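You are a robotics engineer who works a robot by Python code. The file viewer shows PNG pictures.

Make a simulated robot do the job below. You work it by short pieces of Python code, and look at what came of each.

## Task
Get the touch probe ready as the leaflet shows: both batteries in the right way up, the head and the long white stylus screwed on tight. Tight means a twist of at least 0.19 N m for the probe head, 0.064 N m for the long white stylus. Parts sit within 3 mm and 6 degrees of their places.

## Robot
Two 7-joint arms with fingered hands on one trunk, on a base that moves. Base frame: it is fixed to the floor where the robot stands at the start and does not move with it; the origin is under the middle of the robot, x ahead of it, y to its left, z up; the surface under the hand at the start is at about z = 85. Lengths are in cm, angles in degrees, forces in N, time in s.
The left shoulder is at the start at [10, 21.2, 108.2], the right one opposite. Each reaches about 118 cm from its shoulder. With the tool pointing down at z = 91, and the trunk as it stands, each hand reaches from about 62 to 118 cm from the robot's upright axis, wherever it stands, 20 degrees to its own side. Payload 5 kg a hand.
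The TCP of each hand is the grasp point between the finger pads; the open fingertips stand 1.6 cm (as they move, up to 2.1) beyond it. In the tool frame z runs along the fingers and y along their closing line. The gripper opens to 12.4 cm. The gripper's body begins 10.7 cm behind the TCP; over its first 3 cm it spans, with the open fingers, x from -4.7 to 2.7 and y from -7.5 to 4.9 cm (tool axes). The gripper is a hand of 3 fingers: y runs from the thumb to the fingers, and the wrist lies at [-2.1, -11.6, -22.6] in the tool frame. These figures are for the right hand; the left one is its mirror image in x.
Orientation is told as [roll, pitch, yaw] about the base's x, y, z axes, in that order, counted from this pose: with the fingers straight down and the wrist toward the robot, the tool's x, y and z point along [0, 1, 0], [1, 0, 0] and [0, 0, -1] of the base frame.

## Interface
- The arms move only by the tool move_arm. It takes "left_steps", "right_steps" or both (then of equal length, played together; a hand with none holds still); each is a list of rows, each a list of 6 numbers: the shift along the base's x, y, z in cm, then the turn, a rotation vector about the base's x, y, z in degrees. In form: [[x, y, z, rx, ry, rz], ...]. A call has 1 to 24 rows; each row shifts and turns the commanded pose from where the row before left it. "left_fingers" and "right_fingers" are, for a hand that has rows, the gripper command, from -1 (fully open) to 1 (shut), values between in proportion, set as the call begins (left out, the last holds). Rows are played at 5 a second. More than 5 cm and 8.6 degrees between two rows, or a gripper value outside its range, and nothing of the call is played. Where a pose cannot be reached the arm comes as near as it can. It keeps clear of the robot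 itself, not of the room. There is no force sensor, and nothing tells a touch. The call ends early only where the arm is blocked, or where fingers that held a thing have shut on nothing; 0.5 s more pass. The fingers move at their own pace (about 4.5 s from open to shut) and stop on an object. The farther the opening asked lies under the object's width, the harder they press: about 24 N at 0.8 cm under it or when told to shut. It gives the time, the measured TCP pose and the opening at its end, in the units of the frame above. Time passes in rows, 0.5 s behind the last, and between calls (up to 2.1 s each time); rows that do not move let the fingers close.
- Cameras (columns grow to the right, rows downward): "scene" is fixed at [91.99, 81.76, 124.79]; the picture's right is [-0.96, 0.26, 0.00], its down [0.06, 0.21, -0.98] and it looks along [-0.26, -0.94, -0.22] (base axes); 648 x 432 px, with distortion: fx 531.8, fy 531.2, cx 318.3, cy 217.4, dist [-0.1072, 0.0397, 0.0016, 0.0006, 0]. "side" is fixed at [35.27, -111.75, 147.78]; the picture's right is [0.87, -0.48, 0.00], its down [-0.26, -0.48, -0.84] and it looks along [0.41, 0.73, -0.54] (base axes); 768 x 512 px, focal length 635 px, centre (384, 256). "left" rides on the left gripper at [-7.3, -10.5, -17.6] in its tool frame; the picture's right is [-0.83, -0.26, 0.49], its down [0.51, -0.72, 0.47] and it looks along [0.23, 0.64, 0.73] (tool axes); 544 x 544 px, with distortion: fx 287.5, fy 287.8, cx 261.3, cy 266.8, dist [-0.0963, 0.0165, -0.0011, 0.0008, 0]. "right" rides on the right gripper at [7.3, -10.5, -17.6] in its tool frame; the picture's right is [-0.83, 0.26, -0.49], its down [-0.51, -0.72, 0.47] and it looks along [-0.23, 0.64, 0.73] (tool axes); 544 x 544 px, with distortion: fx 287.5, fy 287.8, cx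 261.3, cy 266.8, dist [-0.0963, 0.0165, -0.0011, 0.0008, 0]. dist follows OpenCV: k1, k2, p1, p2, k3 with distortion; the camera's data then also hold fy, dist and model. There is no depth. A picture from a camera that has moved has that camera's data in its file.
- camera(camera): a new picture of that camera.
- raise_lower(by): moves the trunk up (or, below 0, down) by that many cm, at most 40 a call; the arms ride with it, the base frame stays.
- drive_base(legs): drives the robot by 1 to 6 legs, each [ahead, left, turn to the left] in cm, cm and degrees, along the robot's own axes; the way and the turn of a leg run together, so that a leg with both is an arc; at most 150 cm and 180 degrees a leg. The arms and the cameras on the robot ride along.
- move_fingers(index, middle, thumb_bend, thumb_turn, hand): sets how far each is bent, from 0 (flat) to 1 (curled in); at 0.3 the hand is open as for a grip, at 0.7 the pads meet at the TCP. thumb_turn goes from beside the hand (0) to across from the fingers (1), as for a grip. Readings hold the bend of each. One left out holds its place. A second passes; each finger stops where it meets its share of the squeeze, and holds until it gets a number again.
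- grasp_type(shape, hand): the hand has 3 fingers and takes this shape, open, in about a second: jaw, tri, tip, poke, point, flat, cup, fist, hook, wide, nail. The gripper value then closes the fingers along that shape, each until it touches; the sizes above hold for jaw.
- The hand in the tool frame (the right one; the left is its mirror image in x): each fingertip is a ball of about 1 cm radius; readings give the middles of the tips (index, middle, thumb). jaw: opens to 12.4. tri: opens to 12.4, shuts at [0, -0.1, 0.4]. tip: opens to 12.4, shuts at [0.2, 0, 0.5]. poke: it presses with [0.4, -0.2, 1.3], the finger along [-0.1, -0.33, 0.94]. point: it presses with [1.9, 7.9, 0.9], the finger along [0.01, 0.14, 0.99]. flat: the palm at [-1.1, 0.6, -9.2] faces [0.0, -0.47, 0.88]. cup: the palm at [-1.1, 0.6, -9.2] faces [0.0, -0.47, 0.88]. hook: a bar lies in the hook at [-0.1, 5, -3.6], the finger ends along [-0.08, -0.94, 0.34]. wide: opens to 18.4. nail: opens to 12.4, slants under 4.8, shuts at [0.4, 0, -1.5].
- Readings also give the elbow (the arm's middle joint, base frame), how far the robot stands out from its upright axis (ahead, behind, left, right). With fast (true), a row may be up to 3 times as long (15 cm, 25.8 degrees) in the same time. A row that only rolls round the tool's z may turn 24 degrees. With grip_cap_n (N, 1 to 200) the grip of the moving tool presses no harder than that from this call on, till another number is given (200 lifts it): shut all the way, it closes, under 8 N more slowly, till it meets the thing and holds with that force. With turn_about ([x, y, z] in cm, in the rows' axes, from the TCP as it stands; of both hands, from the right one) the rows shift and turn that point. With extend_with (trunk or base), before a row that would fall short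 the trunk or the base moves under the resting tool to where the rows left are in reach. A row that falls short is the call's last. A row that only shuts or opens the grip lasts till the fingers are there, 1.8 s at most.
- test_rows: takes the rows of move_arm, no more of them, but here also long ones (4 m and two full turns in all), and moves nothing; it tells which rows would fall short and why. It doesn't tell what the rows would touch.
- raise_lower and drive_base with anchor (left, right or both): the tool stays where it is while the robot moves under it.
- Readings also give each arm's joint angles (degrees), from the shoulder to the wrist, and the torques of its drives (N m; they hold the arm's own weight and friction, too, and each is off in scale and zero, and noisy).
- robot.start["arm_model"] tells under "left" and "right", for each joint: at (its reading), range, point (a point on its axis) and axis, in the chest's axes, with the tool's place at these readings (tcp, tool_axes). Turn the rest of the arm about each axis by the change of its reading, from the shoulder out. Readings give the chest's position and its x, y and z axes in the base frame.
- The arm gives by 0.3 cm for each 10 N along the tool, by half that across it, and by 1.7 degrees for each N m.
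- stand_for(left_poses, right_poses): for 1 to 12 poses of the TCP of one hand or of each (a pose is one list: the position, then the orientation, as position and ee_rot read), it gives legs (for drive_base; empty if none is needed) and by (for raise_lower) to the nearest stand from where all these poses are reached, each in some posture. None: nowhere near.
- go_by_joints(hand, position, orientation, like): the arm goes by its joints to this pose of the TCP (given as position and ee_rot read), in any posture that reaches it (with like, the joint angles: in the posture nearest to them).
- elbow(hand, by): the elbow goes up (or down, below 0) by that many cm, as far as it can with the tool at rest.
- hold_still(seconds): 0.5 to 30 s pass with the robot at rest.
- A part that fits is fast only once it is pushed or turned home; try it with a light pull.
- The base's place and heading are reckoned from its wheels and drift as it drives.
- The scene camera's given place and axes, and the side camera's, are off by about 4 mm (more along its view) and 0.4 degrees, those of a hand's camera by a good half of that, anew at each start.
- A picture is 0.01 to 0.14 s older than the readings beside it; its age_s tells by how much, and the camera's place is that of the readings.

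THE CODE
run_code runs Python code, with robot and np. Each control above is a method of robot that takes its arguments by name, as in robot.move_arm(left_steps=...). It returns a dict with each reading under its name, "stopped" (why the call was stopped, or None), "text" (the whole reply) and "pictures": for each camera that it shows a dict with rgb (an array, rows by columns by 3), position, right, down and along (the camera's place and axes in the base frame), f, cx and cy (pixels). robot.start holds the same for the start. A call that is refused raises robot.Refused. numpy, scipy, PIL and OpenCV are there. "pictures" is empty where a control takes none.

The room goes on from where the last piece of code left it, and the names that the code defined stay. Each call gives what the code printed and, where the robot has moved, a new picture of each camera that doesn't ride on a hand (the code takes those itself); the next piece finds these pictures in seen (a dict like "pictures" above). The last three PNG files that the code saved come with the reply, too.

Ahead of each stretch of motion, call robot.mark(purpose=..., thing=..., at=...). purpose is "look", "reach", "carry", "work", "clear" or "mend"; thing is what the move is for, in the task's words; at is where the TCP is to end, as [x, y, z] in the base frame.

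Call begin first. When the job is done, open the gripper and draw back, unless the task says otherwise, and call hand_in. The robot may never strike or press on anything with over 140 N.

Request:
begin()

```text
The code runs in /workdir/runs/start0.
time_s: 0.0
left_position: [83.01, -2.5, 113.71]
left_ee_rot: [0.0, -0.1, 0.0]
left_width: 12.35
left_shape: jaw
left_bend: [0.3, 0.3, 0.3, 0.97]
left_fingertips: [[-0.88, 7.16, 0.38], [1.65, 7.1, 0.49], [0.04, -7.27, 0.21]]
left_joint angles: [119.6, 11.1, -42.6, 88.7, 40.4, -115.2, 46.8]
left_joint torques: [48.89, -0.4, 12.03, 2.36, -0.88, 1.0, 0.08]
left_elbow: [57.47, 27.94, 105.18]
right_position: [61.77, -56.57, 111.87]
right_ee_rot: [0.0, 0.1, -0.1]
right_width: 12.38
right_shape: jaw
right_bend: [0.3, 0.3, 0.3, 0.97]
right_fingertips: [[0.89, 7.06, 0.38], [-1.54, 7.18, 0.51], [-0.01, -7.18, 0.2]]
right_joint angles: [39.9, 93.2, 27.3, 106.5, 90.8, -83.3, 18.1]
right_joint torques: [10.41, 31.63, 23.87, -4.47, -0.06, 0.98, 0.11]
right_elbow: [12.49, -68.73, 112.89]
trunk travel left (down, up): [-27.1, 29.3]
robot x, y, heading: [0.1, 0.13, 0.0]
stands out: [92.6, 29.8, 36.9, 76.3]
chest position: [8.41, -0.03, 109.42]
chest axes: [[0.8051, 0.0, -0.5931], [0.0, 1.0, 0.0], [0.5931, 0.0, 0.8051]]
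at 0 s; pictures: scene, side
```

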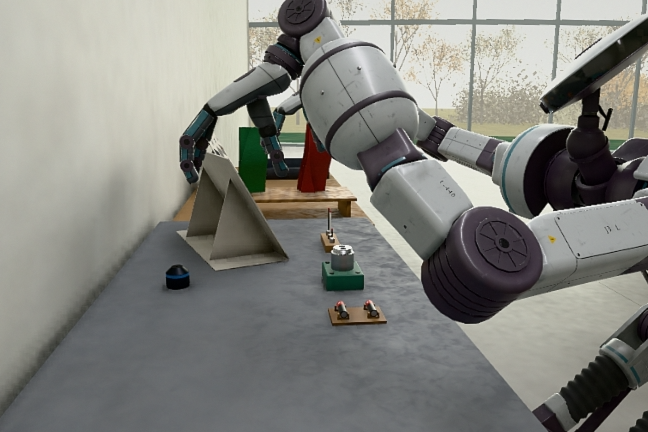

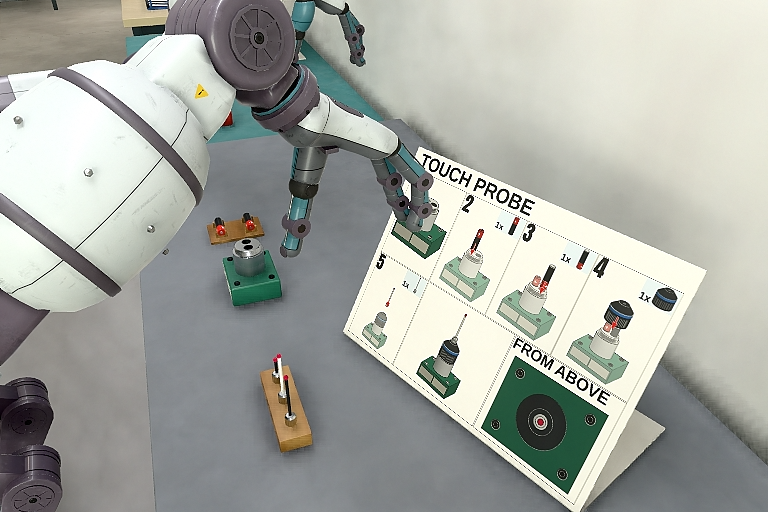

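```python
import cv2, json
from PIL import Image
print(robot.start.keys())
print(robot.start['arm_model'])
P={}
for c in ['scene','side','left','right']:
    r=robot.camera(camera=c)
    p=r['pictures'][c]; P[c]=p
    print(c,{k:v for k,v in p.items() if k!='rgb'})
    Image.fromarray(p['rgb']).save(f'{c}0.png')
def crop(p,box,s,name):
    im=Image.fromarray(p['rgb'] if isinstance(p,dict) else p).crop(box)
    im=im.resize((im.width*s,im.height*s),Image.LANCZOS); im.save(name)
crop(P['side'],(330,130,720,512),3,'a.png')
```

```text
dict_keys(['stopped', 'text', 'time_s', 'left_position', 'left_ee_rot', 'left_width', 'left_shape', 'left_bend', 'left_fingertips', 'left_joint angles', 'left_joint torques', 'left_elbow', 'right_position', 'right_ee_rot', 'right_width', 'right_shape', 'right_bend', 'right_fingertips', 'right_joint angles', 'right_joint torques', 'right_elbow', 'trunk travel left (down, up)', 'robot x, y, heading', 'stands out', 'chest position', 'chest axes', 'pictures', 'arm_model'])
{'left': {'at': [119.59, 11.11, -42.63, 88.68, 40.44, -115.17, 46.82], 'range': [[-66.0, 170.0], [-23.0, 147.0], [-147.0, 147.0], [2.0, 144.0], [-164.0, 164.0], [-115.0, 115.0], [-172.0, 172.0]], 'point': [[2.0, 12.79, 0.0], [2.0, 21.17, 0.0], [14.25, 23.94, 6.95], [41.92, 28.01, 25.71], [41.76, 19.43, 37.5], [34.85, -0.39, 58.97], [40.12, -0.39, 57.4]], 'axis': [[0.0, -1.0, 0.0], [-0.4938, 0.0, 0.8696], [-0.8533, -0.1928, -0.4845], [0.4577, -0.722, -0.5189], [0.23, 0.6599, -0.7153], [-0.2087, -0.6844, -0.6986], [-0.9581, -0.0001, 0.2864]], 'slides': [False, False, False, False, False, False, False], 'tcp': [57.55, -2.52, 47.68], 'tool_axes': [[-0.0001, 1.0, -0.0001], [0.8053, 0.0002, 0.5928], [0.5928, 0.0, -0.8053]]}, 'right': {'at': [39.94, 93.2, 27.27, 106.47, 90.79, -83.29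, 18.07], 'range': [[-66.0, 170.0], [-23.0, 147.0], [-147.0, 147.0], [2.0, 144.0], [-164.0, 164.0], [-115.0, 115.0], [-172.0, 172.0]], 'point': [[2.0, -12.8, 0.0], [2.0, -21.17, 0.0], [1.48, -35.5, 0.61], [1.68, -68.85, 5.36], [7.35, -67.91, 18.76], [18.82, -58.68, 44.92], [24.09, -58.68, 43.35]], 'axis': [[0.0, -1.0, 0.0], [-0.7668, 0.0, -0.6419], [-0.0358, -0.9984, 0.0428], [-0.921, 0.0496, 0.3863], [0.3821, 0.3076, 0.8714], [0.0883, -0.9508, 0.2969], [0.9582, -0.0003, -0.286]], 'slides': [False, False, False, False, False, False, False], 'tcp': [41.52, -56.55, 33.64], 'tool_axes': [[0.0005, 1.0, 0.0004], [0.8051, -0.0006, 0.5932], [0.5932, 0.0, -0.8051]]}}
scene {'position': array([ 91.99,  81.76, 124.79]), 'right': array([-0.9645,  0.264 ,  0.    ]), 'down': array([ 0.0578,  0.2113, -0.9757]), 'along': array([-0.2575, -0.9411, -0.2191]), 'f': 531.8, 'cx': 318.3, 'cy': 217.4, 'fy': 531.2, 'dist': array([-0.1072,  0.0397,  0.0016,  0.0006,  0.    ]), 'model': 'radial', 'age_s': 0.08}
side {'position': array([  35.27, -111.75,  147.78]), 'right': array([ 0.8748, -0.4845,  0.    ]), 'down': array([-0.2634, -0.4755, -0.8394]), 'along': array([ 0.4067,  0.7342, -0.5436]), 'f': 635.0, 'cx': 384.0, 'cy': 256.0, 'age_s': 0.058}
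left {'position': array([ 72.49,  -9.94, 131.19]), 'right': array([-0.2632, -0.83  , -0.4918]), 'down': array([-0.7222,  0.5074, -0.4701]), 'along': array([ 0.6397,  0.2314, -0.7329]), 'f': 287.5, 'cx': 261.3, 'cy': 266.8, 'fy': 287.8, 'dist': array([-0.0963,  0.0165, -0.0011,  0.0008,  0.    ]), 'model': 'radial', 'age_s': 0.035}
right {'position': array([ 51.32, -49.29, 129.48]), 'right': array([ 0.2617, -0.83  ,  0.4926]), 'down': array([-0.7217, -0.5072, -0.471 ]), 'along': array([ 0.6408, -0.2323, -0.7318]), 'f': 287.5, 'cx': 261.3, 'cy': 266.8, 'fy': 287.8, 'dist': array([-0.0963,  0.0165, -0.0011,  0.0008,  0.    ]), 'model': 'radial', 'age_s': 0.034}
at 0 s; pictures: left0.png, right0.png, a.png
```

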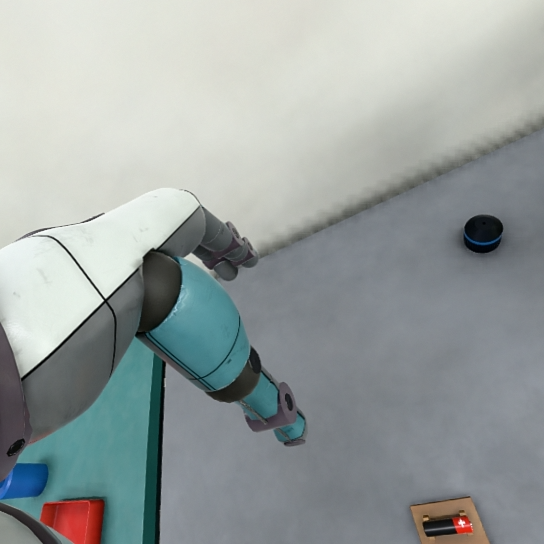

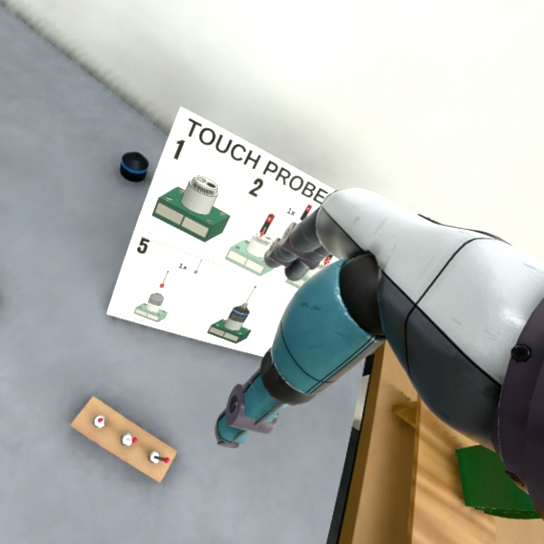

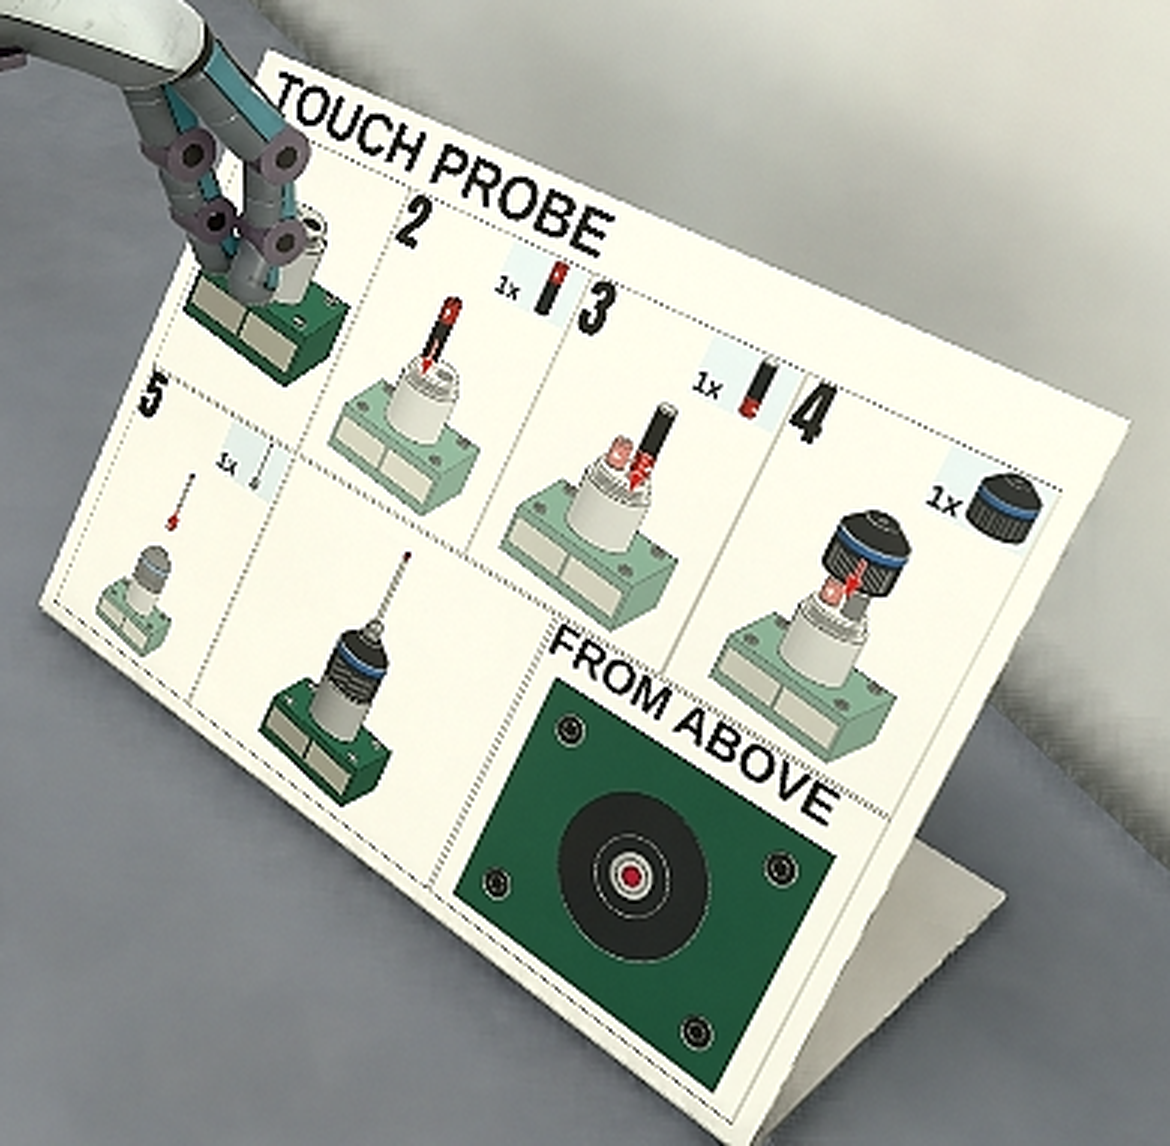

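```python
crop(P['side'],(190,195,310,315),9,'a.png')
crop(P['scene'],(300,195,410,335),8,'b.png')
crop(P['side'],(240,340,340,460),9,'c.png')
```

```text
at 0 s; pictures: a.png, b.png, c.png
```

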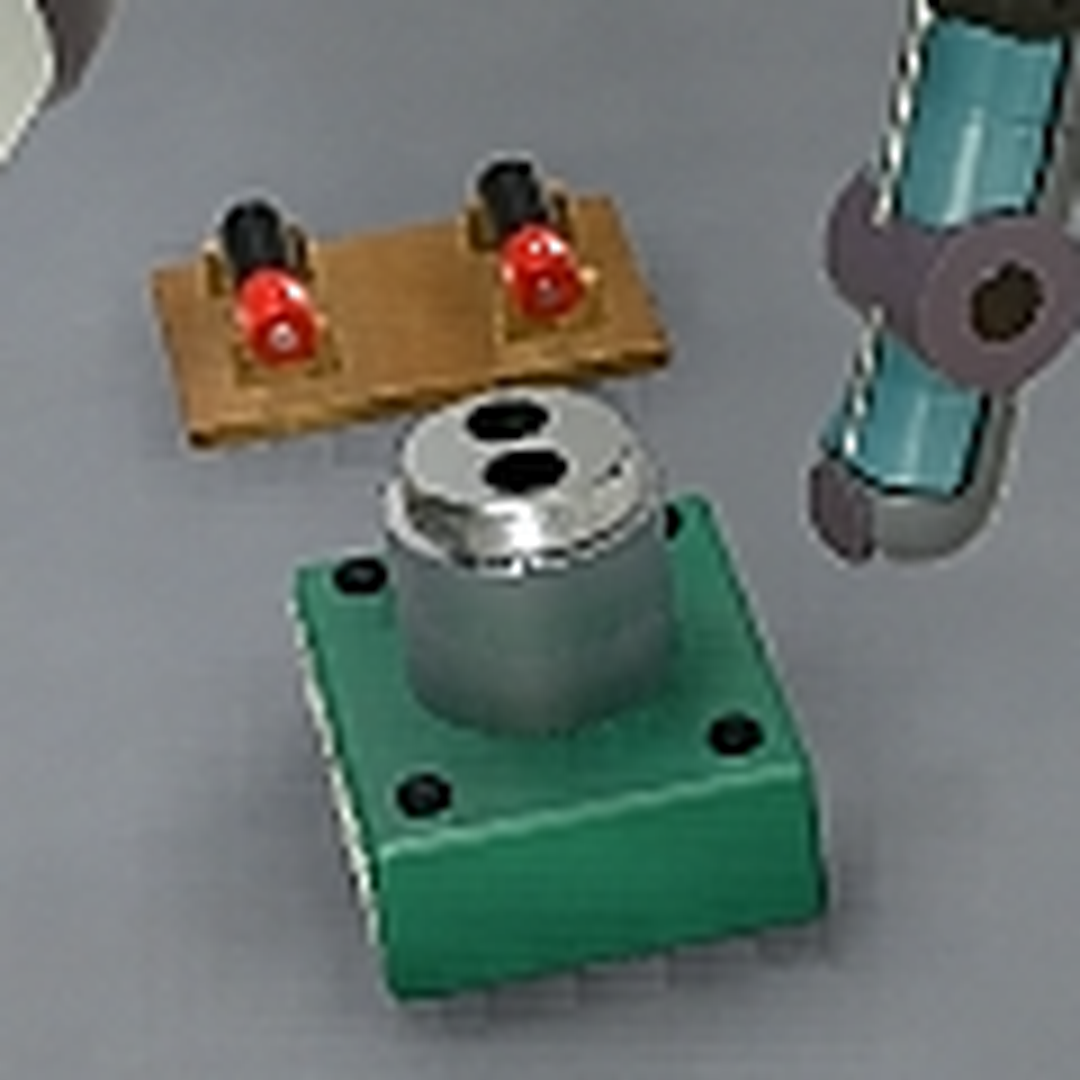

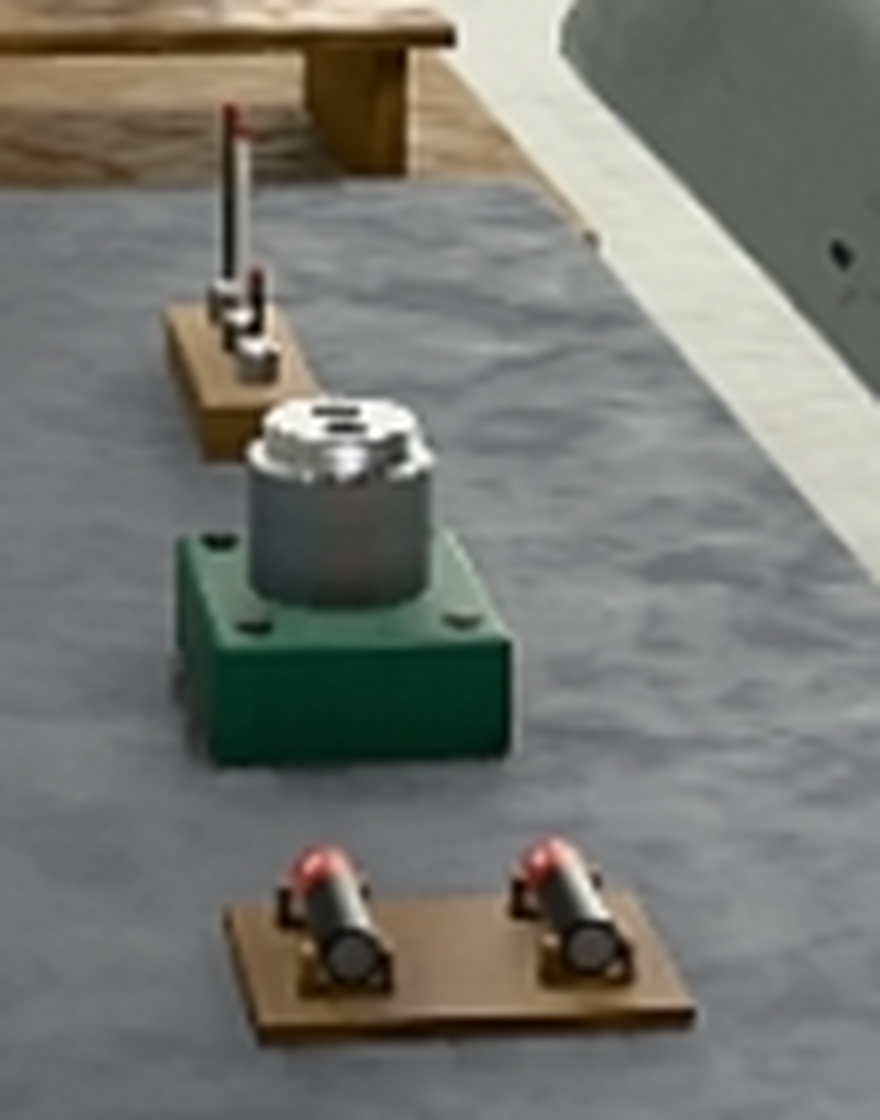

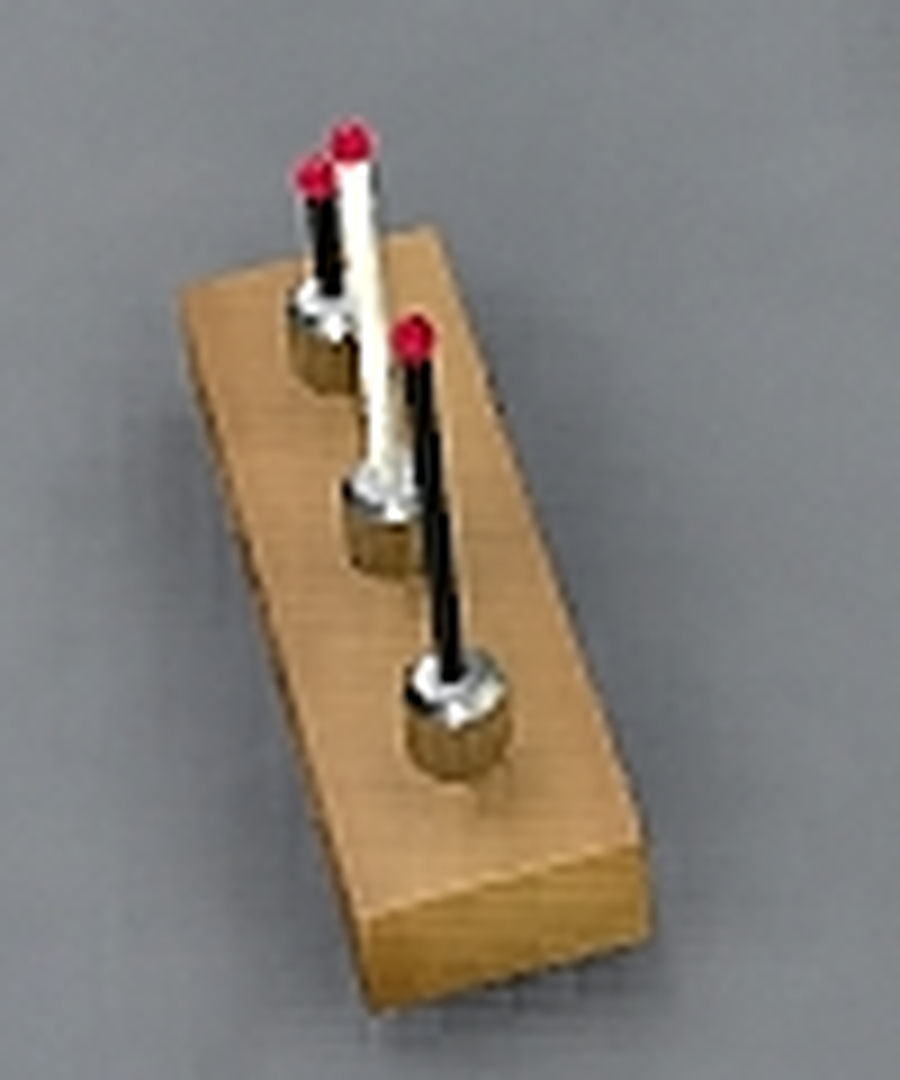

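```python
from scipy.spatial.transform import Rotation as Rot
from scipy.optimize import least_squares
np.set_printoptions(precision=2,suppress=True,linewidth=150)
def KD(p):
    K=np.array([[p['f'],0,p['cx']],[0,p.get('fy',p['f']),p['cy']],[0,0,1.]])
    return K,np.array(p.get('dist',np.zeros(5)),float)
def RC(p):
    M=np.array([p['right'],p['down'],p['along']],float)
    U,_,V=np.linalg.svd(M); return U@V
def ray(p,u,v):
    K,D=KD(p)
    x=cv2.undistortPointsIter(np.array([[[u,v]]],float),K,D,None,None,(cv2.TERM_CRITERIA_COUNT|cv2.TERM_CRITERIA_EPS,100,1e-9))[0,0]
    d=RC(p).T@np.array([x[0],x[1],1]); return np.array(p['position'],float),d/np.linalg.norm(d)
def proj(p,X):
    K,D=KD(p); X=np.atleast_2d(X).astype(float)
    c=(X-np.array(p['position']))@RC(p).T
    return cv2.projectPoints(c,np.zeros(3),np.zeros(3),K,D)[0][:,0]
def onz(p,u,v,z):
    o,d=ray(p,u,v); return o+d*(z-o[2])/d[2]
def tri(*obs):
    A=np.zeros((3,3));b=np.zeros(3);rs=[]
    for p,u,v in obs:
        o,d=ray(p,u,v);M=np.eye(3)-np.outer(d,d);A+=M;b+=M@o;rs.append((o,M))
    X=np.linalg.solve(A,b)
    return X,[round(float(np.linalg.norm(M@(X-o))),2) for o,M in rs]
sa=lambda x,y:(P['side'],190+x/9-.5,195+y/9-.5)
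sb=lambda x,y:(P['scene'],300+x/8-.5,195+y/8-.5)
sc=lambda x,y:(P['side'],240+x/9-.5,340+y/9-.5)
print('hole +y',tri(sa(508,418),sb(346,428)))
print('hole -y',tri(sa(526,470),sb(336,411)))
print('green corners top')
print(tri(sa(298,568),sb(512,637)),tri(sa(700,495),sb(215,648)),tri(sa(808,765),sb(178,538)))
print('board', tri(sa(152,272),sb(695,1008)),tri(sa(608,197),sb(259,1027)),tri(sa(670,347),sb(226,908)),tri(sa(192,432),sb(630,890)))
print('white tip',tri(sc(351,143),sb(243,130)))
print('black tip',tri(sc(413,338),sb(230,111)))
print('short tip',tri(sc(316,178),sb(256,276)))
print('white hub',tri(sc(388,485),sb(241,319)))
print('head',tri((P['left'],484,223),(P['right'],135,157),(P['scene'],177,266)))
crop(P['left'],(440,190,530,280),10,'a.png')
crop(P['left'],(400,480,500,544),10,'b.png')
crop(P['right'],(100,100,340,360),5,'c.png')
```

```text
hole +y (array([ 58.16, -23.12,  93.3 ]), [0.31, 0.31])
hole -y (array([ 57.87, -24.93,  93.27]), [0.32, 0.32])
green corners top
(array([ 54.94, -18.64,  88.54]), [0.3, 0.3]) (array([ 62.6 , -19.98,  88.53]), [0.2, 0.2]) (array([ 61.03, -29.55,  88.53]), [0.3, 0.3])
board (array([56.76, -1.08, 85.62]), [0.19, 0.19]) (array([66.51, -2.79, 85.63]), [0.17, 0.17]) (array([65.38, -9.63, 85.65]), [0.26, 0.26]) (array([55.62, -8.02, 85.64]), [0.21, 0.21])
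white tip (array([ 52.1 , -53.68,  94.95]), [0.42, 0.42])
black tip (array([ 51.46, -57.51,  94.81]), [0.44, 0.44])
short tip (array([ 52.77, -49.66,  90.84]), [0.36, 0.36])
white hub (array([ 52.13, -53.57,  88.35]), [0.37, 0.37])
head (array([ 93.17, -31.08,  89.6 ]), [0.55, 0.33, 0.47])
at 0 s; pictures: a.png, b.png, c.png
```

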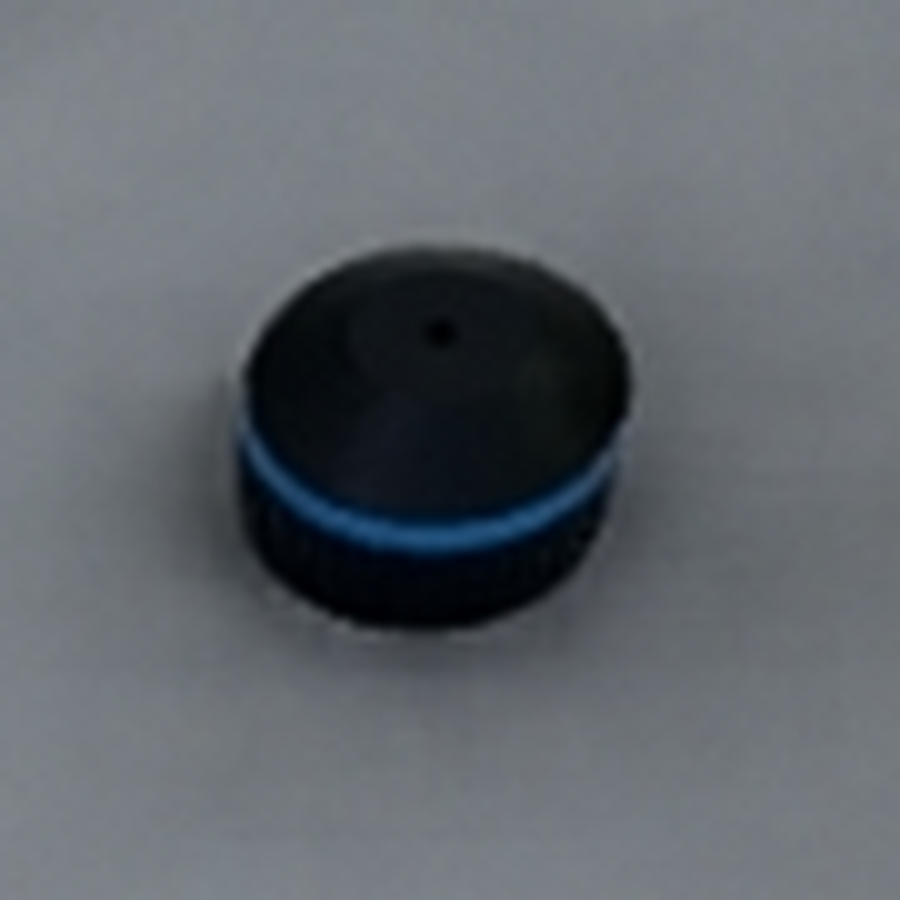

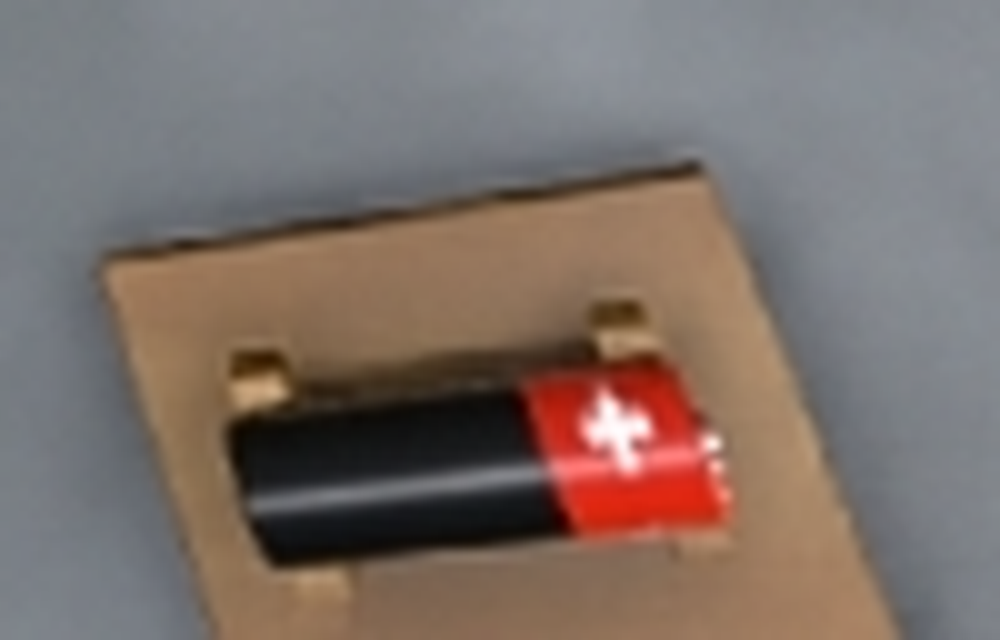

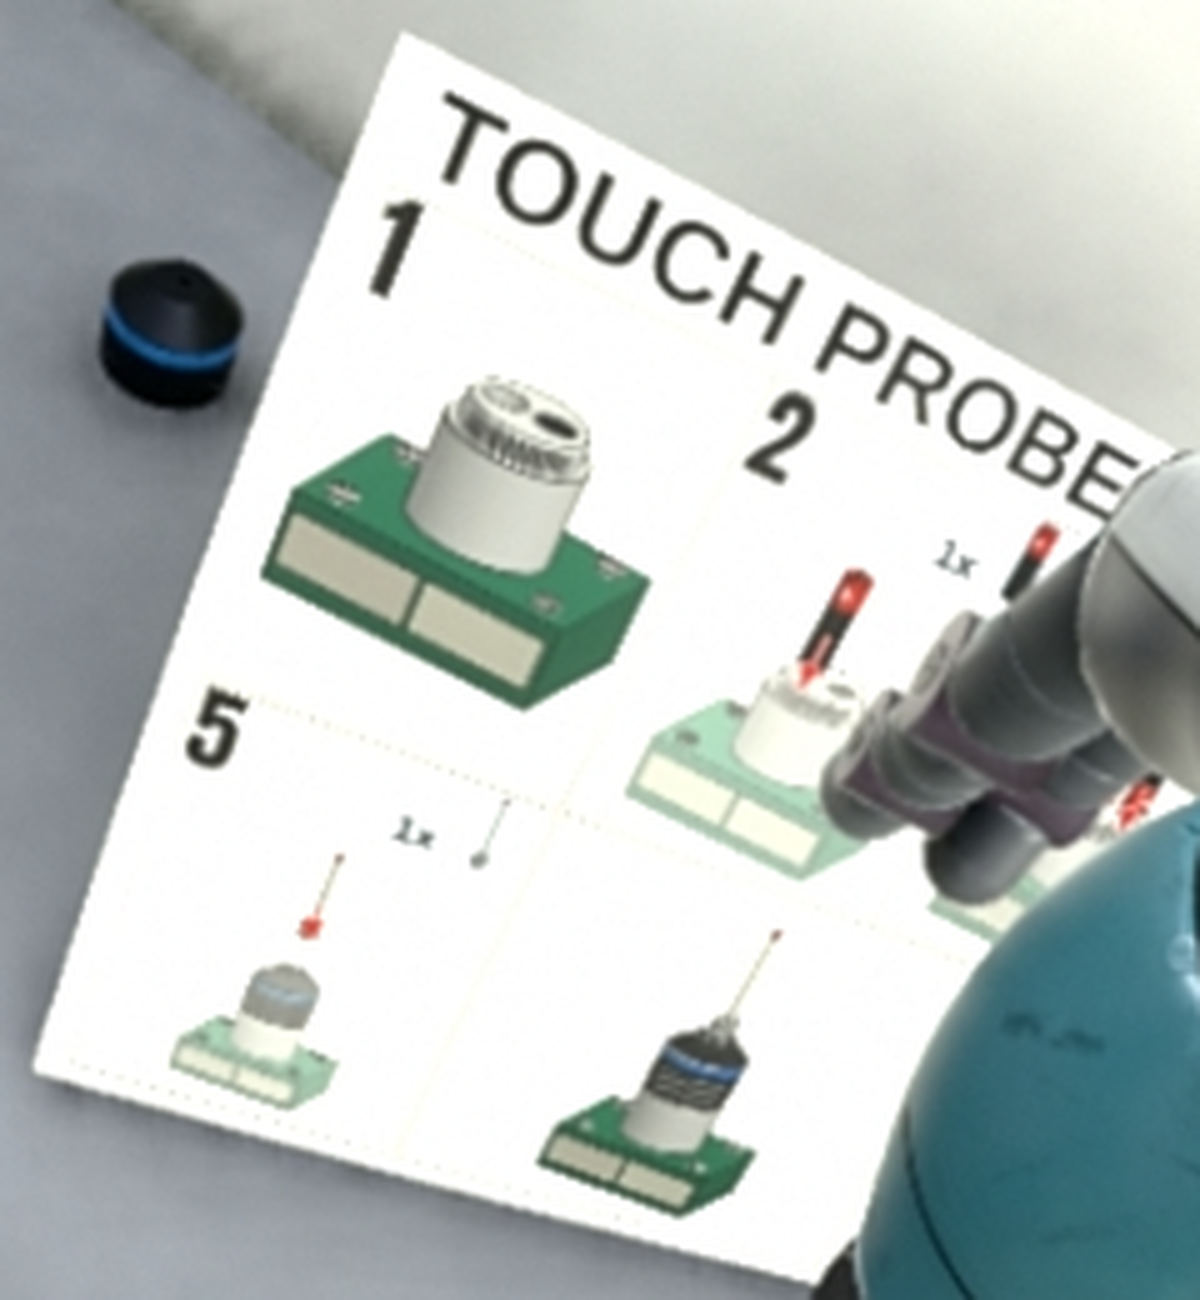

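```python
S=P['side'];C=P['scene'];L0=P['left'];R0=P['right']
print('leaflet TL',tri((S,419,147),(R0,180.5,106)))
print('leaflet BL',tri((S,343,332),(R0,106.5,314.5)))
print('leaflet TR',onz(S,706,270,108),'BR',onz(S,578,514,85.3),'back',onz(S,665,428,85.2))
print('scene leaflet feet',onz(C,289,259,85.2),onz(C,215,270,85.2),onz(C,177,232,85.2))
print('table edge',onz(S,157,510,85),onz(S,141,280,85),onz(C,545,431,85),onz(C,368,218,85),onz(C,160,221,85),onz(C,0,420,85),onz(S,400,119,85))
print('bat near + end',tri(sa(283,338),sb(545,866)),'- end',tri(sa(250,228),sb(590,945)))
print('bat far + end',tri(sa(547,290),sb(319,873)),'- end',tri(sa(508,186),sb(353,957)))
AM=robot.start['arm_model']
R_0=np.array([[0,1,0],[1,0,0],[0,0,-1.]]).T
def Rrpy(rpy): return Rot.from_euler('xyz',rpy,degrees=True).as_matrix()@R_0
def rpyR(R): return Rot.from_matrix(R@R_0.T).as_euler('xyz',degrees=True)
def chest(r): return np.array(r['chest position']),np.array(r['chest axes']).T
def fk(h,q,ch):
    m=AM[h];R=np.eye(3);t=np.zeros(3);pts=[];axs=[]
    for i in range(7):
        a=np.array(m['axis'][i]);a=a/np.linalg.norm(a);p=np.array(m['point'][i])
        pts.append(R@p+t);axs.append(R@a)
        Ri=Rot.from_rotvec(a*np.radians(q[i]-m['at'][i])).as_matrix()
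        t=t+R@(p-Ri@p);R=R@Ri
    cp,cR=ch
    return cp+cR@(R@np.array(m['tcp'])+t),cR@R@np.array(m['tool_axes']).T,np.array([cp+cR@p for p in pts]),np.array([cR@a for a in axs])
ch0=chest(robot.start)
for h in ['left','right']:
    p,R,pts,axs=fk(h,robot.start[h+'_joint angles'],ch0);print(p,rpyR(R));print(pts);print(axs)
    print('in tool',(pts[5:]-p)@R,axs[6]@R)
import inspect
print([m for m in dir(robot) if not m.startswith('_')])
```

```text
leaflet TL (array([ 80.58, -40.23, 111.56]), [0.02, 0.02])
leaflet BL (array([ 66.09, -43.54,  85.81]), [0.14, 0.14])
leaflet TR [ 95.03 -77.92 108.  ] BR [ 75.31 -83.99  85.3 ] back [ 93.91 -80.01  85.2 ]
scene leaflet feet [ 65.22 -44.04  85.2 ] [ 84.04 -39.93  85.2 ] [ 92.37 -80.14  85.2 ]
table edge [ 34.46 -60.54  85.  ] [ 42.03 -13.35  85.  ] [50.01 34.73 85.  ] [ 29.15 -83.81  85.  ] [ 97.78 -97.96  85.  ] [116.28  14.9   85.  ] [119.36  31.07  85.  ]
bat near + end (array([58.02, -7.29, 86.82]), [0.13, 0.13]) - end (array([58.75, -2.45, 86.84]), [0.14, 0.14])
bat far + end (array([63.41, -8.19, 86.89]), [0.16, 0.16]) - end (array([64.16, -3.33, 86.82]), [0.19, 0.19])
[ 83.01  -2.54 113.71] [ 0.01 -0.02  0.02]
[[ 10.02  12.76 108.23]
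 [ 10.02  21.14 108.23]
 [ 24.01  23.91 106.57]
 [ 57.41  27.97 105.27]
 [ 64.27  19.4  114.86]
 [ 71.42  -0.42 136.26]
 [ 74.73  -0.42 131.87]]
[[ 0.   -1.    0.  ]
 [ 0.12  0.    0.99]
 [-0.97 -0.19  0.12]
 [ 0.06 -0.72 -0.69]
 [-0.24  0.66 -0.71]
 [-0.58 -0.68 -0.44]
 [-0.6  -0.    0.8 ]]
in tool [[  2.13 -11.59 -22.55]
 [  2.13  -8.27 -18.16]] [-0.  -0.6 -0.8]
[ 61.78 -56.55 111.86] [ 0.01  0.02 -0.03]
[[ 10.02 -12.83 108.23]
 [ 10.02 -21.2  108.23]
 [  9.96 -35.53 109.03]
 [ 12.94 -68.88 112.74]
 [ 25.46 -67.93 120.16]
 [ 50.21 -58.69 134.41]
 [ 53.52 -58.69 130.02]]
[[ 0.   -1.    0.  ]
 [-1.    0.   -0.06]
 [-0.   -1.    0.06]
 [-0.51  0.05  0.86]
 [ 0.82  0.31  0.47]
 [ 0.25 -0.95  0.19]
 [ 0.6  -0.   -0.8 ]]
in tool [[ -2.14 -11.58 -22.55]
 [ -2.13  -8.27 -18.16]] [0.  0.6 0.8]
['Refused', 'start']
at 0 s; pictures: none, as the robot has not moved
```

```python
from scipy.spatial.transform import Slerp
last=robot.start
def pose(h,r=None):
    r=r or last
    return np.array(r[h+'_position'],float),Rrpy(r[h+'_ee_rot'])
cmd={'left':(np.array([83.0,-2.52,113.71]),Rrpy([0,0,0])),'right':(np.array([61.78,-56.56,111.86]),Rrpy([0,0,0]))}
def row(p0,R0_,p1,R1): return list(map(float,np.r_[np.array(p1)-p0,Rot.from_matrix(R1@R0_.T).as_rotvec(degrees=True)]))
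def rows_of(h,poses,start=None):
    p,R=start or cmd[h];out=[]
    for p1,R1 in poses:
        out.append(row(p,R,p1,R1));p,R=np.array(p1,float),R1
    return out
def test(h,poses):
    r=robot.test_rows(**{h+'_steps':rows_of(h,poses)});print(h,r['text']);return r
Y=-9.0
r=test('left',[([58.4,-8,94],Rrpy([30,0,Y])),([58.4,-5,87.2],Rrpy([30,0,Y])),([58.4,-5,97.2],Rrpy([30,0,Y])),([58.2,-23,99],Rrpy([-60,0,Y])),([58.2,-23,95],Rrpy([-60,0,Y]))])
print(r.keys())
r=test('left',[([63.8,-1,94],Rrpy([-45,0,Y])),([63.8,-5,87.2],Rrpy([-45,0,Y])),([63.8,-5,97.2],Rrpy([-45,0,Y])),([58,-25,99],Rrpy([45,0,Y])),([58,-25,95],Rrpy([45,0,Y]))])
r=test('right',[([58,-25,100],Rrpy([60,0,Y])),([58,-25,95],Rrpy([60,0,Y]))])
print(robot.stand_for(right_poses=[[63.8,-5.8,87.2,-30,0,Y],[58,-25,95,60,0,Y],[52,-53.6,88,0,0,Y],[58,-24,97,0,0,90],[58,-24,97,0,0,0],[58,-24,97,0,0,-60]],left_poses=[[58.4,-5,87.2,30,0,Y],[58.2,-23,95,-60,0,Y],[93,-31,87,0,0,-30],[58,-24,95,0,0,30],[58,-24,95,0,0,-60],[58,-24,95,0,0,-150]])['text'])
```

```text
left every row is in reach
left fingertips at the last pose, as now bent (base frame): [[65.1, -24.9, 95.5], [65.3, -23.7, 93.3], [51.0, -22.0, 94.8]]
dict_keys(['stopped', 'text', 'every row is in reach', 'left fingertips at the last pose, as now bent (base frame)', 'pictures'])
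left every row is in reach
left fingertips at the last pose, as now bent (base frame): [[64.9, -26.5, 94.0], [65.2, -24.6, 95.7], [50.9, -23.7, 94.8]]
right every row is in reach
right fingertips at the last pose, as now bent (base frame): [[65.1, -25.3, 95.6], [65.0, -26.5, 93.3], [50.9, -23.7, 94.9]]
legs: [[7.5, 0.0, 0.0], [0.0, 0.0, -15.0]]
by: 10.0
at 0 s; pictures: scene, side
```

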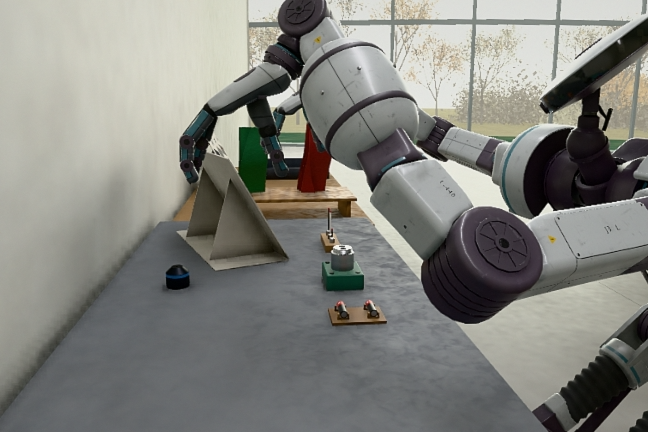

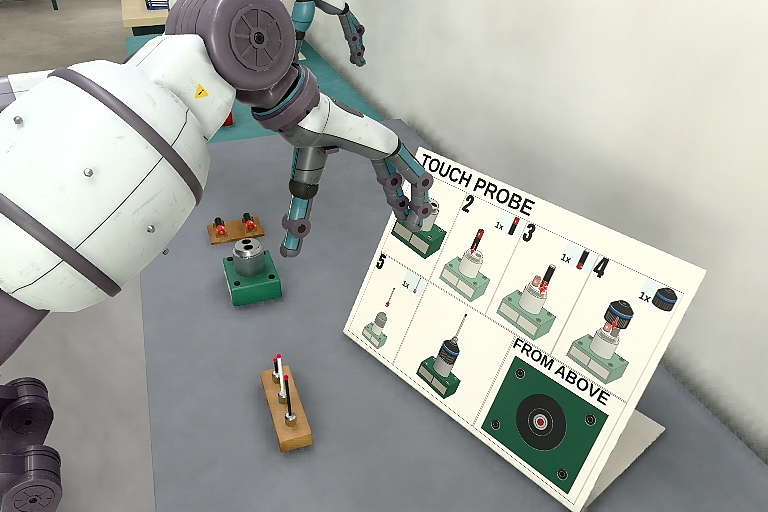

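```python
import time
def snap(c,n=4):
    acc=[];ps=[]
    for i in range(n):
        r=robot.camera(camera=c);p=r['pictures'][c];acc.append(p['rgb'].astype(np.float32));ps.append(p)
    p=dict(ps[-1]);p['f32']=np.mean(acc,0);p['rgb']=np.clip(p['f32']+.5,0,255).astype(np.uint8);p['sd']=float(np.std(acc,0).mean())
    p['reply']={k:v for k,v in r.items() if k!='pictures'}
    return p
t=time.time()
A0={c:snap(c,6) for c in ['scene','side','left','right']}
print(time.time()-t,{c:A0[c]['sd'] for c in A0}); print(A0['left']['reply'])
def zoom(p,c,hw,s,name=None,pts=None,lines=None,gain=1.0,gamma=1.0):
    hw=(hw,hw) if np.isscalar(hw) else hw
    x0,y0=int(round(c[0]-hw[0])),int(round(c[1]-hw[1]))
    a=np.clip(255*(p['rgb']/255.*gain)**gamma,0,255).astype(np.uint8)
    im=Image.fromarray(a).crop((x0,y0,x0+2*hw[0],y0+2*hw[1])).resize((2*hw[0]*s,2*hw[1]*s),Image.BICUBIC)
    a=np.array(im)
    tz=lambda uv:(np.array(uv)+.5-[x0,y0])*s-.5
    for L in lines or []:
        col=(255,255,0)
        if isinstance(L,tuple): L,col=L
        cv2.polylines(a,[np.round(tz(proj(p,L))*16).astype(np.int32)],False,col,1,cv2.LINE_AA,4)
    if pts is not None:
        for q in tz(proj(p,pts)): cv2.drawMarker(a,(int(round(q[0])),int(round(q[1]))),(0,255,0),cv2.MARKER_CROSS,10,1)
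    if name: Image.fromarray(a).save(name); print(name,'origin',x0,y0,'scale',s)
    return a
def circ(c,r,ax=(0,0,1),n=73):
    ax=np.array(ax,float);ax/=np.linalg.norm(ax);e1=np.cross(ax,[1,0,0.01]);e1/=np.linalg.norm(e1);e2=np.cross(ax,e1)
    t=np.linspace(0,2*np.pi,n);return np.array(c)+r*(np.outer(np.cos(t),e1)+np.outer(np.sin(t),e2))
_=zoom(A0['scene'],(357,312),(35,20),16,'a.png',gamma=.7)
_=zoom(A0['side'],(237,235),(35,28),16,'b.png',gamma=.8)
_=zoom(A0['right'],(125,440),(60,50),9,'c.png')
```

```text
10.942021131515503 {'scene': 0.6623964309692383, 'side': 0.6648232340812683, 'left': 7.337881565093994, 'right': 5.413976669311523}
{'stopped': None, 'text': 'taken', 'taken': ''}
a.png origin 322 292 scale 16
b.png origin 202 207 scale 16
c.png origin 65 390 scale 9
at 0 s; pictures: a.png, b.png, c.png
```

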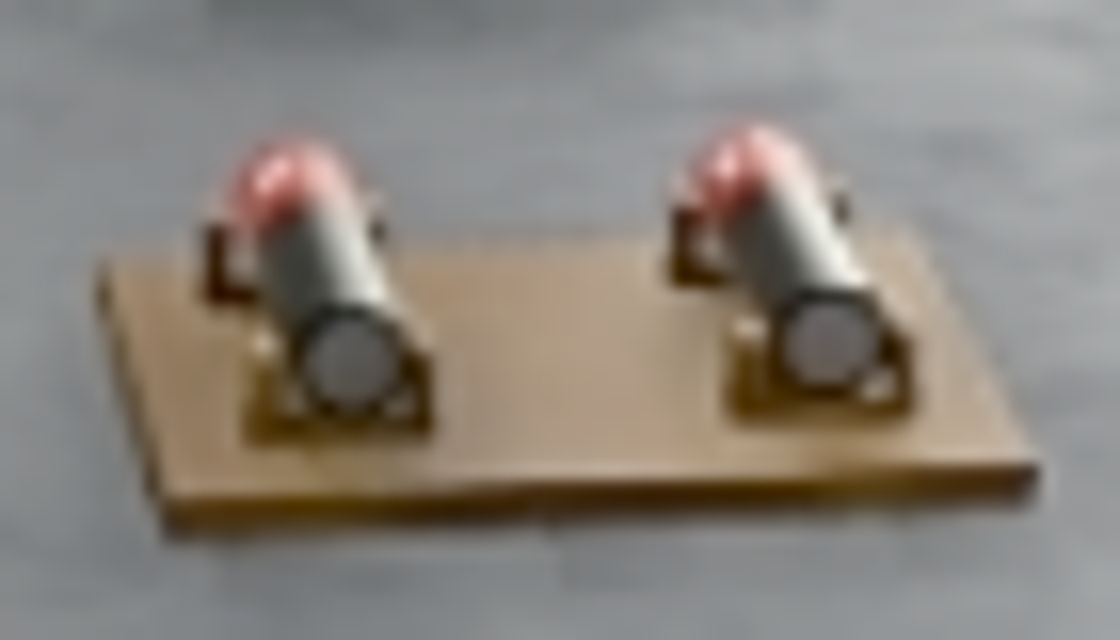

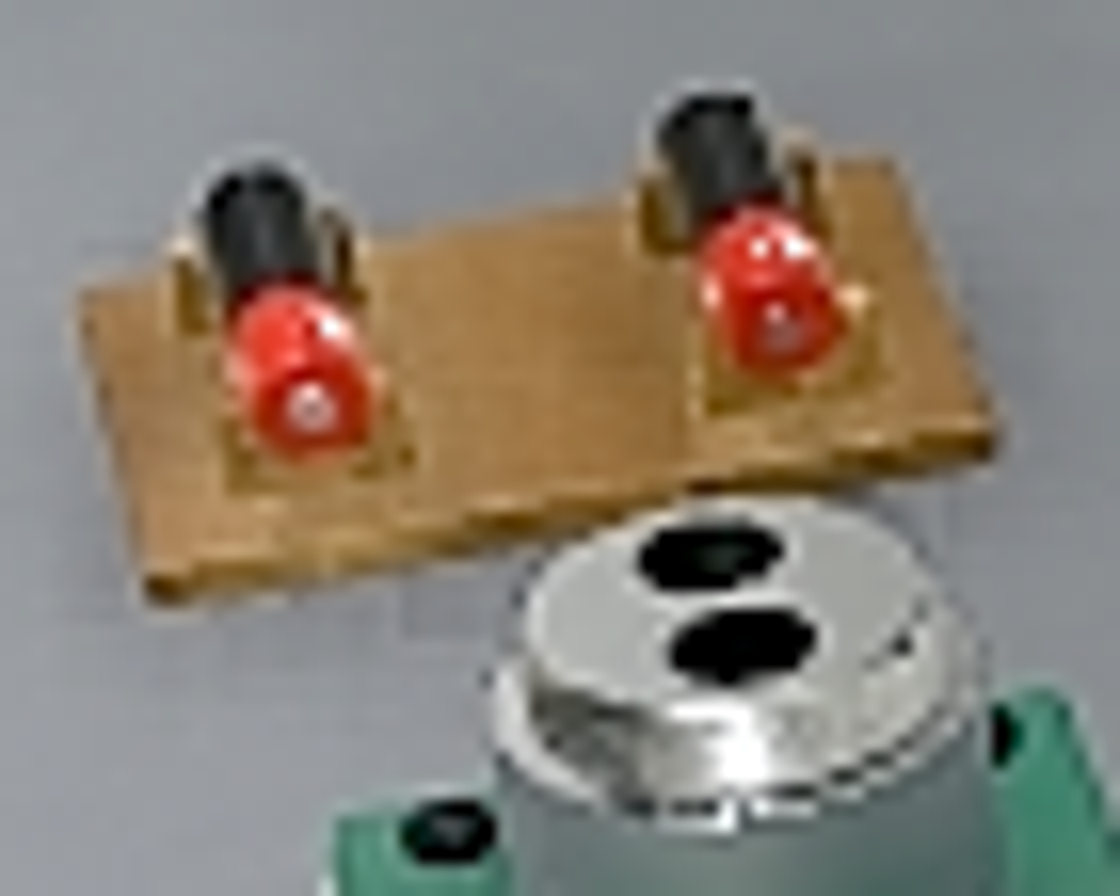

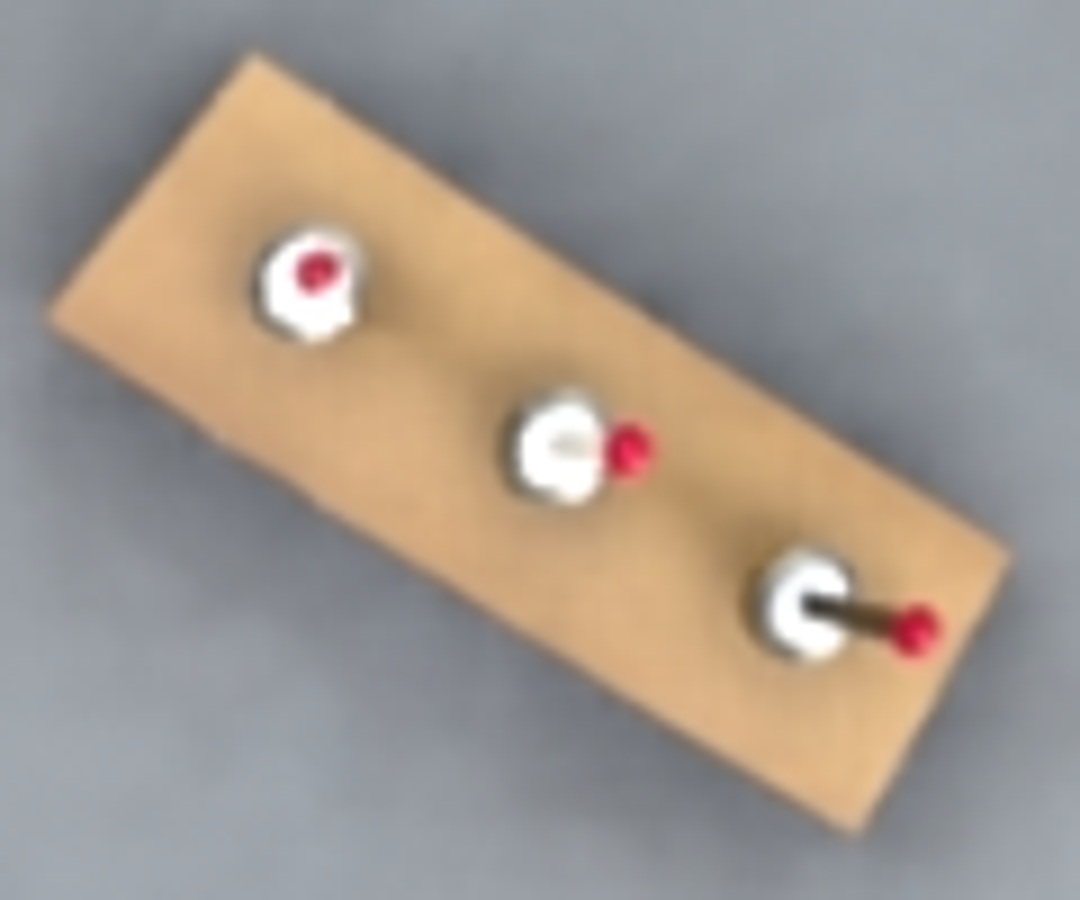

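```python
from scipy.interpolate import PchipInterpolator
LOG=[]
def show(r,hs=('left','right')):
    print('t',r['time_s'],'stopped',r['stopped'],'chest',r['chest position'])
    for h in hs:
        print(h,r[h+'_position'],r[h+'_ee_rot'],'cmd',cmd[h][0],rpyR(cmd[h][1]),'w',r[h+'_width'],r[h+'_bend'],r[h+'_fingertips'])
        print('   q',r[h+'_joint angles'],'tau',r[h+'_joint torques'],'elbow',r[h+'_elbow'])
def path(h,wps,step=4.0,ang=7.5,n=None,ease=True):
    ps=[cmd[h][0]]+[np.array(w[0],float) for w in wps];Rs=[cmd[h][1]]+[w[1] for w in wps]
    d=[max(np.linalg.norm(ps[i+1]-ps[i])/step,np.degrees(Rot.from_matrix(Rs[i+1]@Rs[i].T).magnitude())/ang,1e-3) for i in range(len(wps))]
    s=np.r_[0,np.cumsum(d)];f=PchipInterpolator(s,np.array(ps));sl=Slerp(s,Rot.from_matrix(Rs))
    N=n or max(1,int(np.ceil(s[-1]*(1.2 if ease else 1)-1e-6)))
    while True:
        w=np.ones(N)
        if ease and N>=4: w[0]=w[-1]=.5
        if ease and N>=7: w[0]=w[-1]=.4;w[1]=w[-2]=.8
        u=np.clip(np.cumsum(w)/w.sum()*s[-1],0,s[-1])
        poses=[(f(x),sl(x).as_matrix()) for x in u];rr=np.array(rows_of(h,poses))
        if n or (np.linalg.norm(rr[:,:3],axis=1).max()<4.95 and np.linalg.norm(rr[:,3:],axis=1).max()<max(8.5,ang*1.05)): return poses
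        N+=1
def gv(w): return float(np.clip(1-2*w/12.4,-1,1))
def play(left=None,right=None,lf=None,rf=None,quiet=False,**kw):
    global last
    a=dict(kw)
    if left is not None: a['left_steps']=rows_of('left',left)
    if right is not None: a['right_steps']=rows_of('right',right)
    if lf is not None: a['left_fingers']=lf
    if rf is not None: a['right_fingers']=rf
    r=robot.move_arm(**a);last=r;LOG.append({k:v for k,v in r.items() if k!='pictures'})
    hs=[]
    for h,x in (('left',left),('right',right)):
        if x is not None:
            hs.append(h)
            cmd[h]=(np.array(x[-1][0],float),x[-1][1]) if not r['stopped'] else pose(h,r)
    if r['stopped']: print(r['text'])
    if not quiet: show(r,hs)
    return r
def call(name,**kw):
    global last
    r=getattr(robot,name)(**kw);last=r;LOG.append({k:v for k,v in r.items() if k!='pictures'});return r
def hsnap(c,n=3):
    p=snap(c,n);p['r']={k:v for k,v in last.items() if k!='pictures'};p['cmd']=dict(cmd);p['name']=c;return p
for c in A0: A0[c]['r']={k:v for k,v in robot.start.items() if k!='pictures'};A0[c]['name']=c;A0[c]['cmd']=dict(cmd)
robot.mark(purpose='reach',thing='first battery',at=[58.4,-5.1,87.2])
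r=call('grasp_type',shape='tip',hand='left');show(r,['left'])
ps=path('left',[([60,-9.5,100],Rrpy([12,0,Y]))])
test('left',ps)
r=play(left=ps,lf=gv(3.2))
print(r['text'])
V1=hsnap('left');Image.fromarray(V1['rgb']).resize((1088,1088),Image.BICUBIC).save('a.png')
```

```text
t 0.9 stopped None chest [8.4, -0.03, 109.42]
left [83.0, -2.49, 113.71] [0.0, -0.1, 0.0] cmd [ 83.    -2.52 113.71] [0. 0. 0.] w 11.9 [0.32, 0.9, 0.3, 0.97] [[-0.14, 6.71, 0.46], [1.36, -0.35, -5.02], [0.04, -7.27, 0.21]]
   q [119.6, 11.1, -42.6, 88.7, 40.4, -115.2, 46.8] tau [49.11, -1.47, 11.96, 1.36, -0.78, 0.97, -0.05] elbow [57.47, 27.94, 105.18]
left every row is in reach
left fingertips at the last pose, as now bent (base frame): [[66.6, -10.5, 99.5], [59.6, -9.2, 105.2], [52.9, -8.3, 99.8]]
t 3.2 stopped None chest [8.42, 0.05, 109.3]
left [59.7, -9.46, 99.76] [12.2, 0.0, -9.1] cmd [ 60.   -9.5 100. ] [12.  0. -9.] w 3.26 [0.61, 0.93, 0.59, 1.0] [[-0.28, 2.36, 0.56], [1.37, -0.38, -5.74], [0.0, -2.6, 0.32]]
   q [143.5, 19.2, -86.8, 121.7, 71.4, -101.1, 86.1] tau [37.84, 2.45, 15.45, -7.01, -1.16, -0.12, 0.07] elbow [54.61, 33.73, 121.91]
time_s: 3.2
left_position: [59.7, -9.46, 99.76]
left_ee_rot: [12.2, 0.0, -9.1]
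left_width: 3.26
left_shape: tip
left_bend: [0.61, 0.93, 0.59, 1.0]
left_fingertips: [[-0.28, 2.36, 0.56], [1.37, -0.38, -5.74], [0.0, -2.6, 0.32]]
left_joint angles: [143.5, 19.2, -86.8, 121.7, 71.4, -101.1, 86.1]
left_joint torques: [37.84, 2.45, 15.45, -7.01, -1.16, -0.12, 0.07]
left_elbow: [54.61, 33.73, 121.91]
right_position: [61.81, -56.56, 111.85]
right_ee_rot: [0.0, 0.1, -0.1]
right_width: 12.38
right_shape: jaw
right_bend: [0.3, 0.3, 0.3, 0.97]
right_fingertips: [[0.89, 7.06, 0.38], [-1.54, 7.18, 0.51], [-0.01, -7.18, 0.2]]
right_joint angles: [40.0, 93.3, 27.3, 106.4, 90.9, -83.3, 18.1]
right_joint torques: [10.69, 32.86, 24.52, -3.54, 0.05, 0.86, 0.28]
right_elbow: [12.49, -68.73, 112.89]
left joints allow a turn about the tool's z of: [240.0, -100.0]
trunk travel left (down, up): [-27.1, 29.3]
robot x, y, heading: [0.1, 0.13, 0.0]
stands out: [71.4, 29.8, 40.7, 76.3]
chest position: [8.42, 0.05, 109.3]
chest axes: [[0.8044, 0.0001, -0.594], [-0.0001, 1.0, 0.0], [0.594, 0.0001, 0.8044]]
at 3 s; pictures: scene, side, a.png
```

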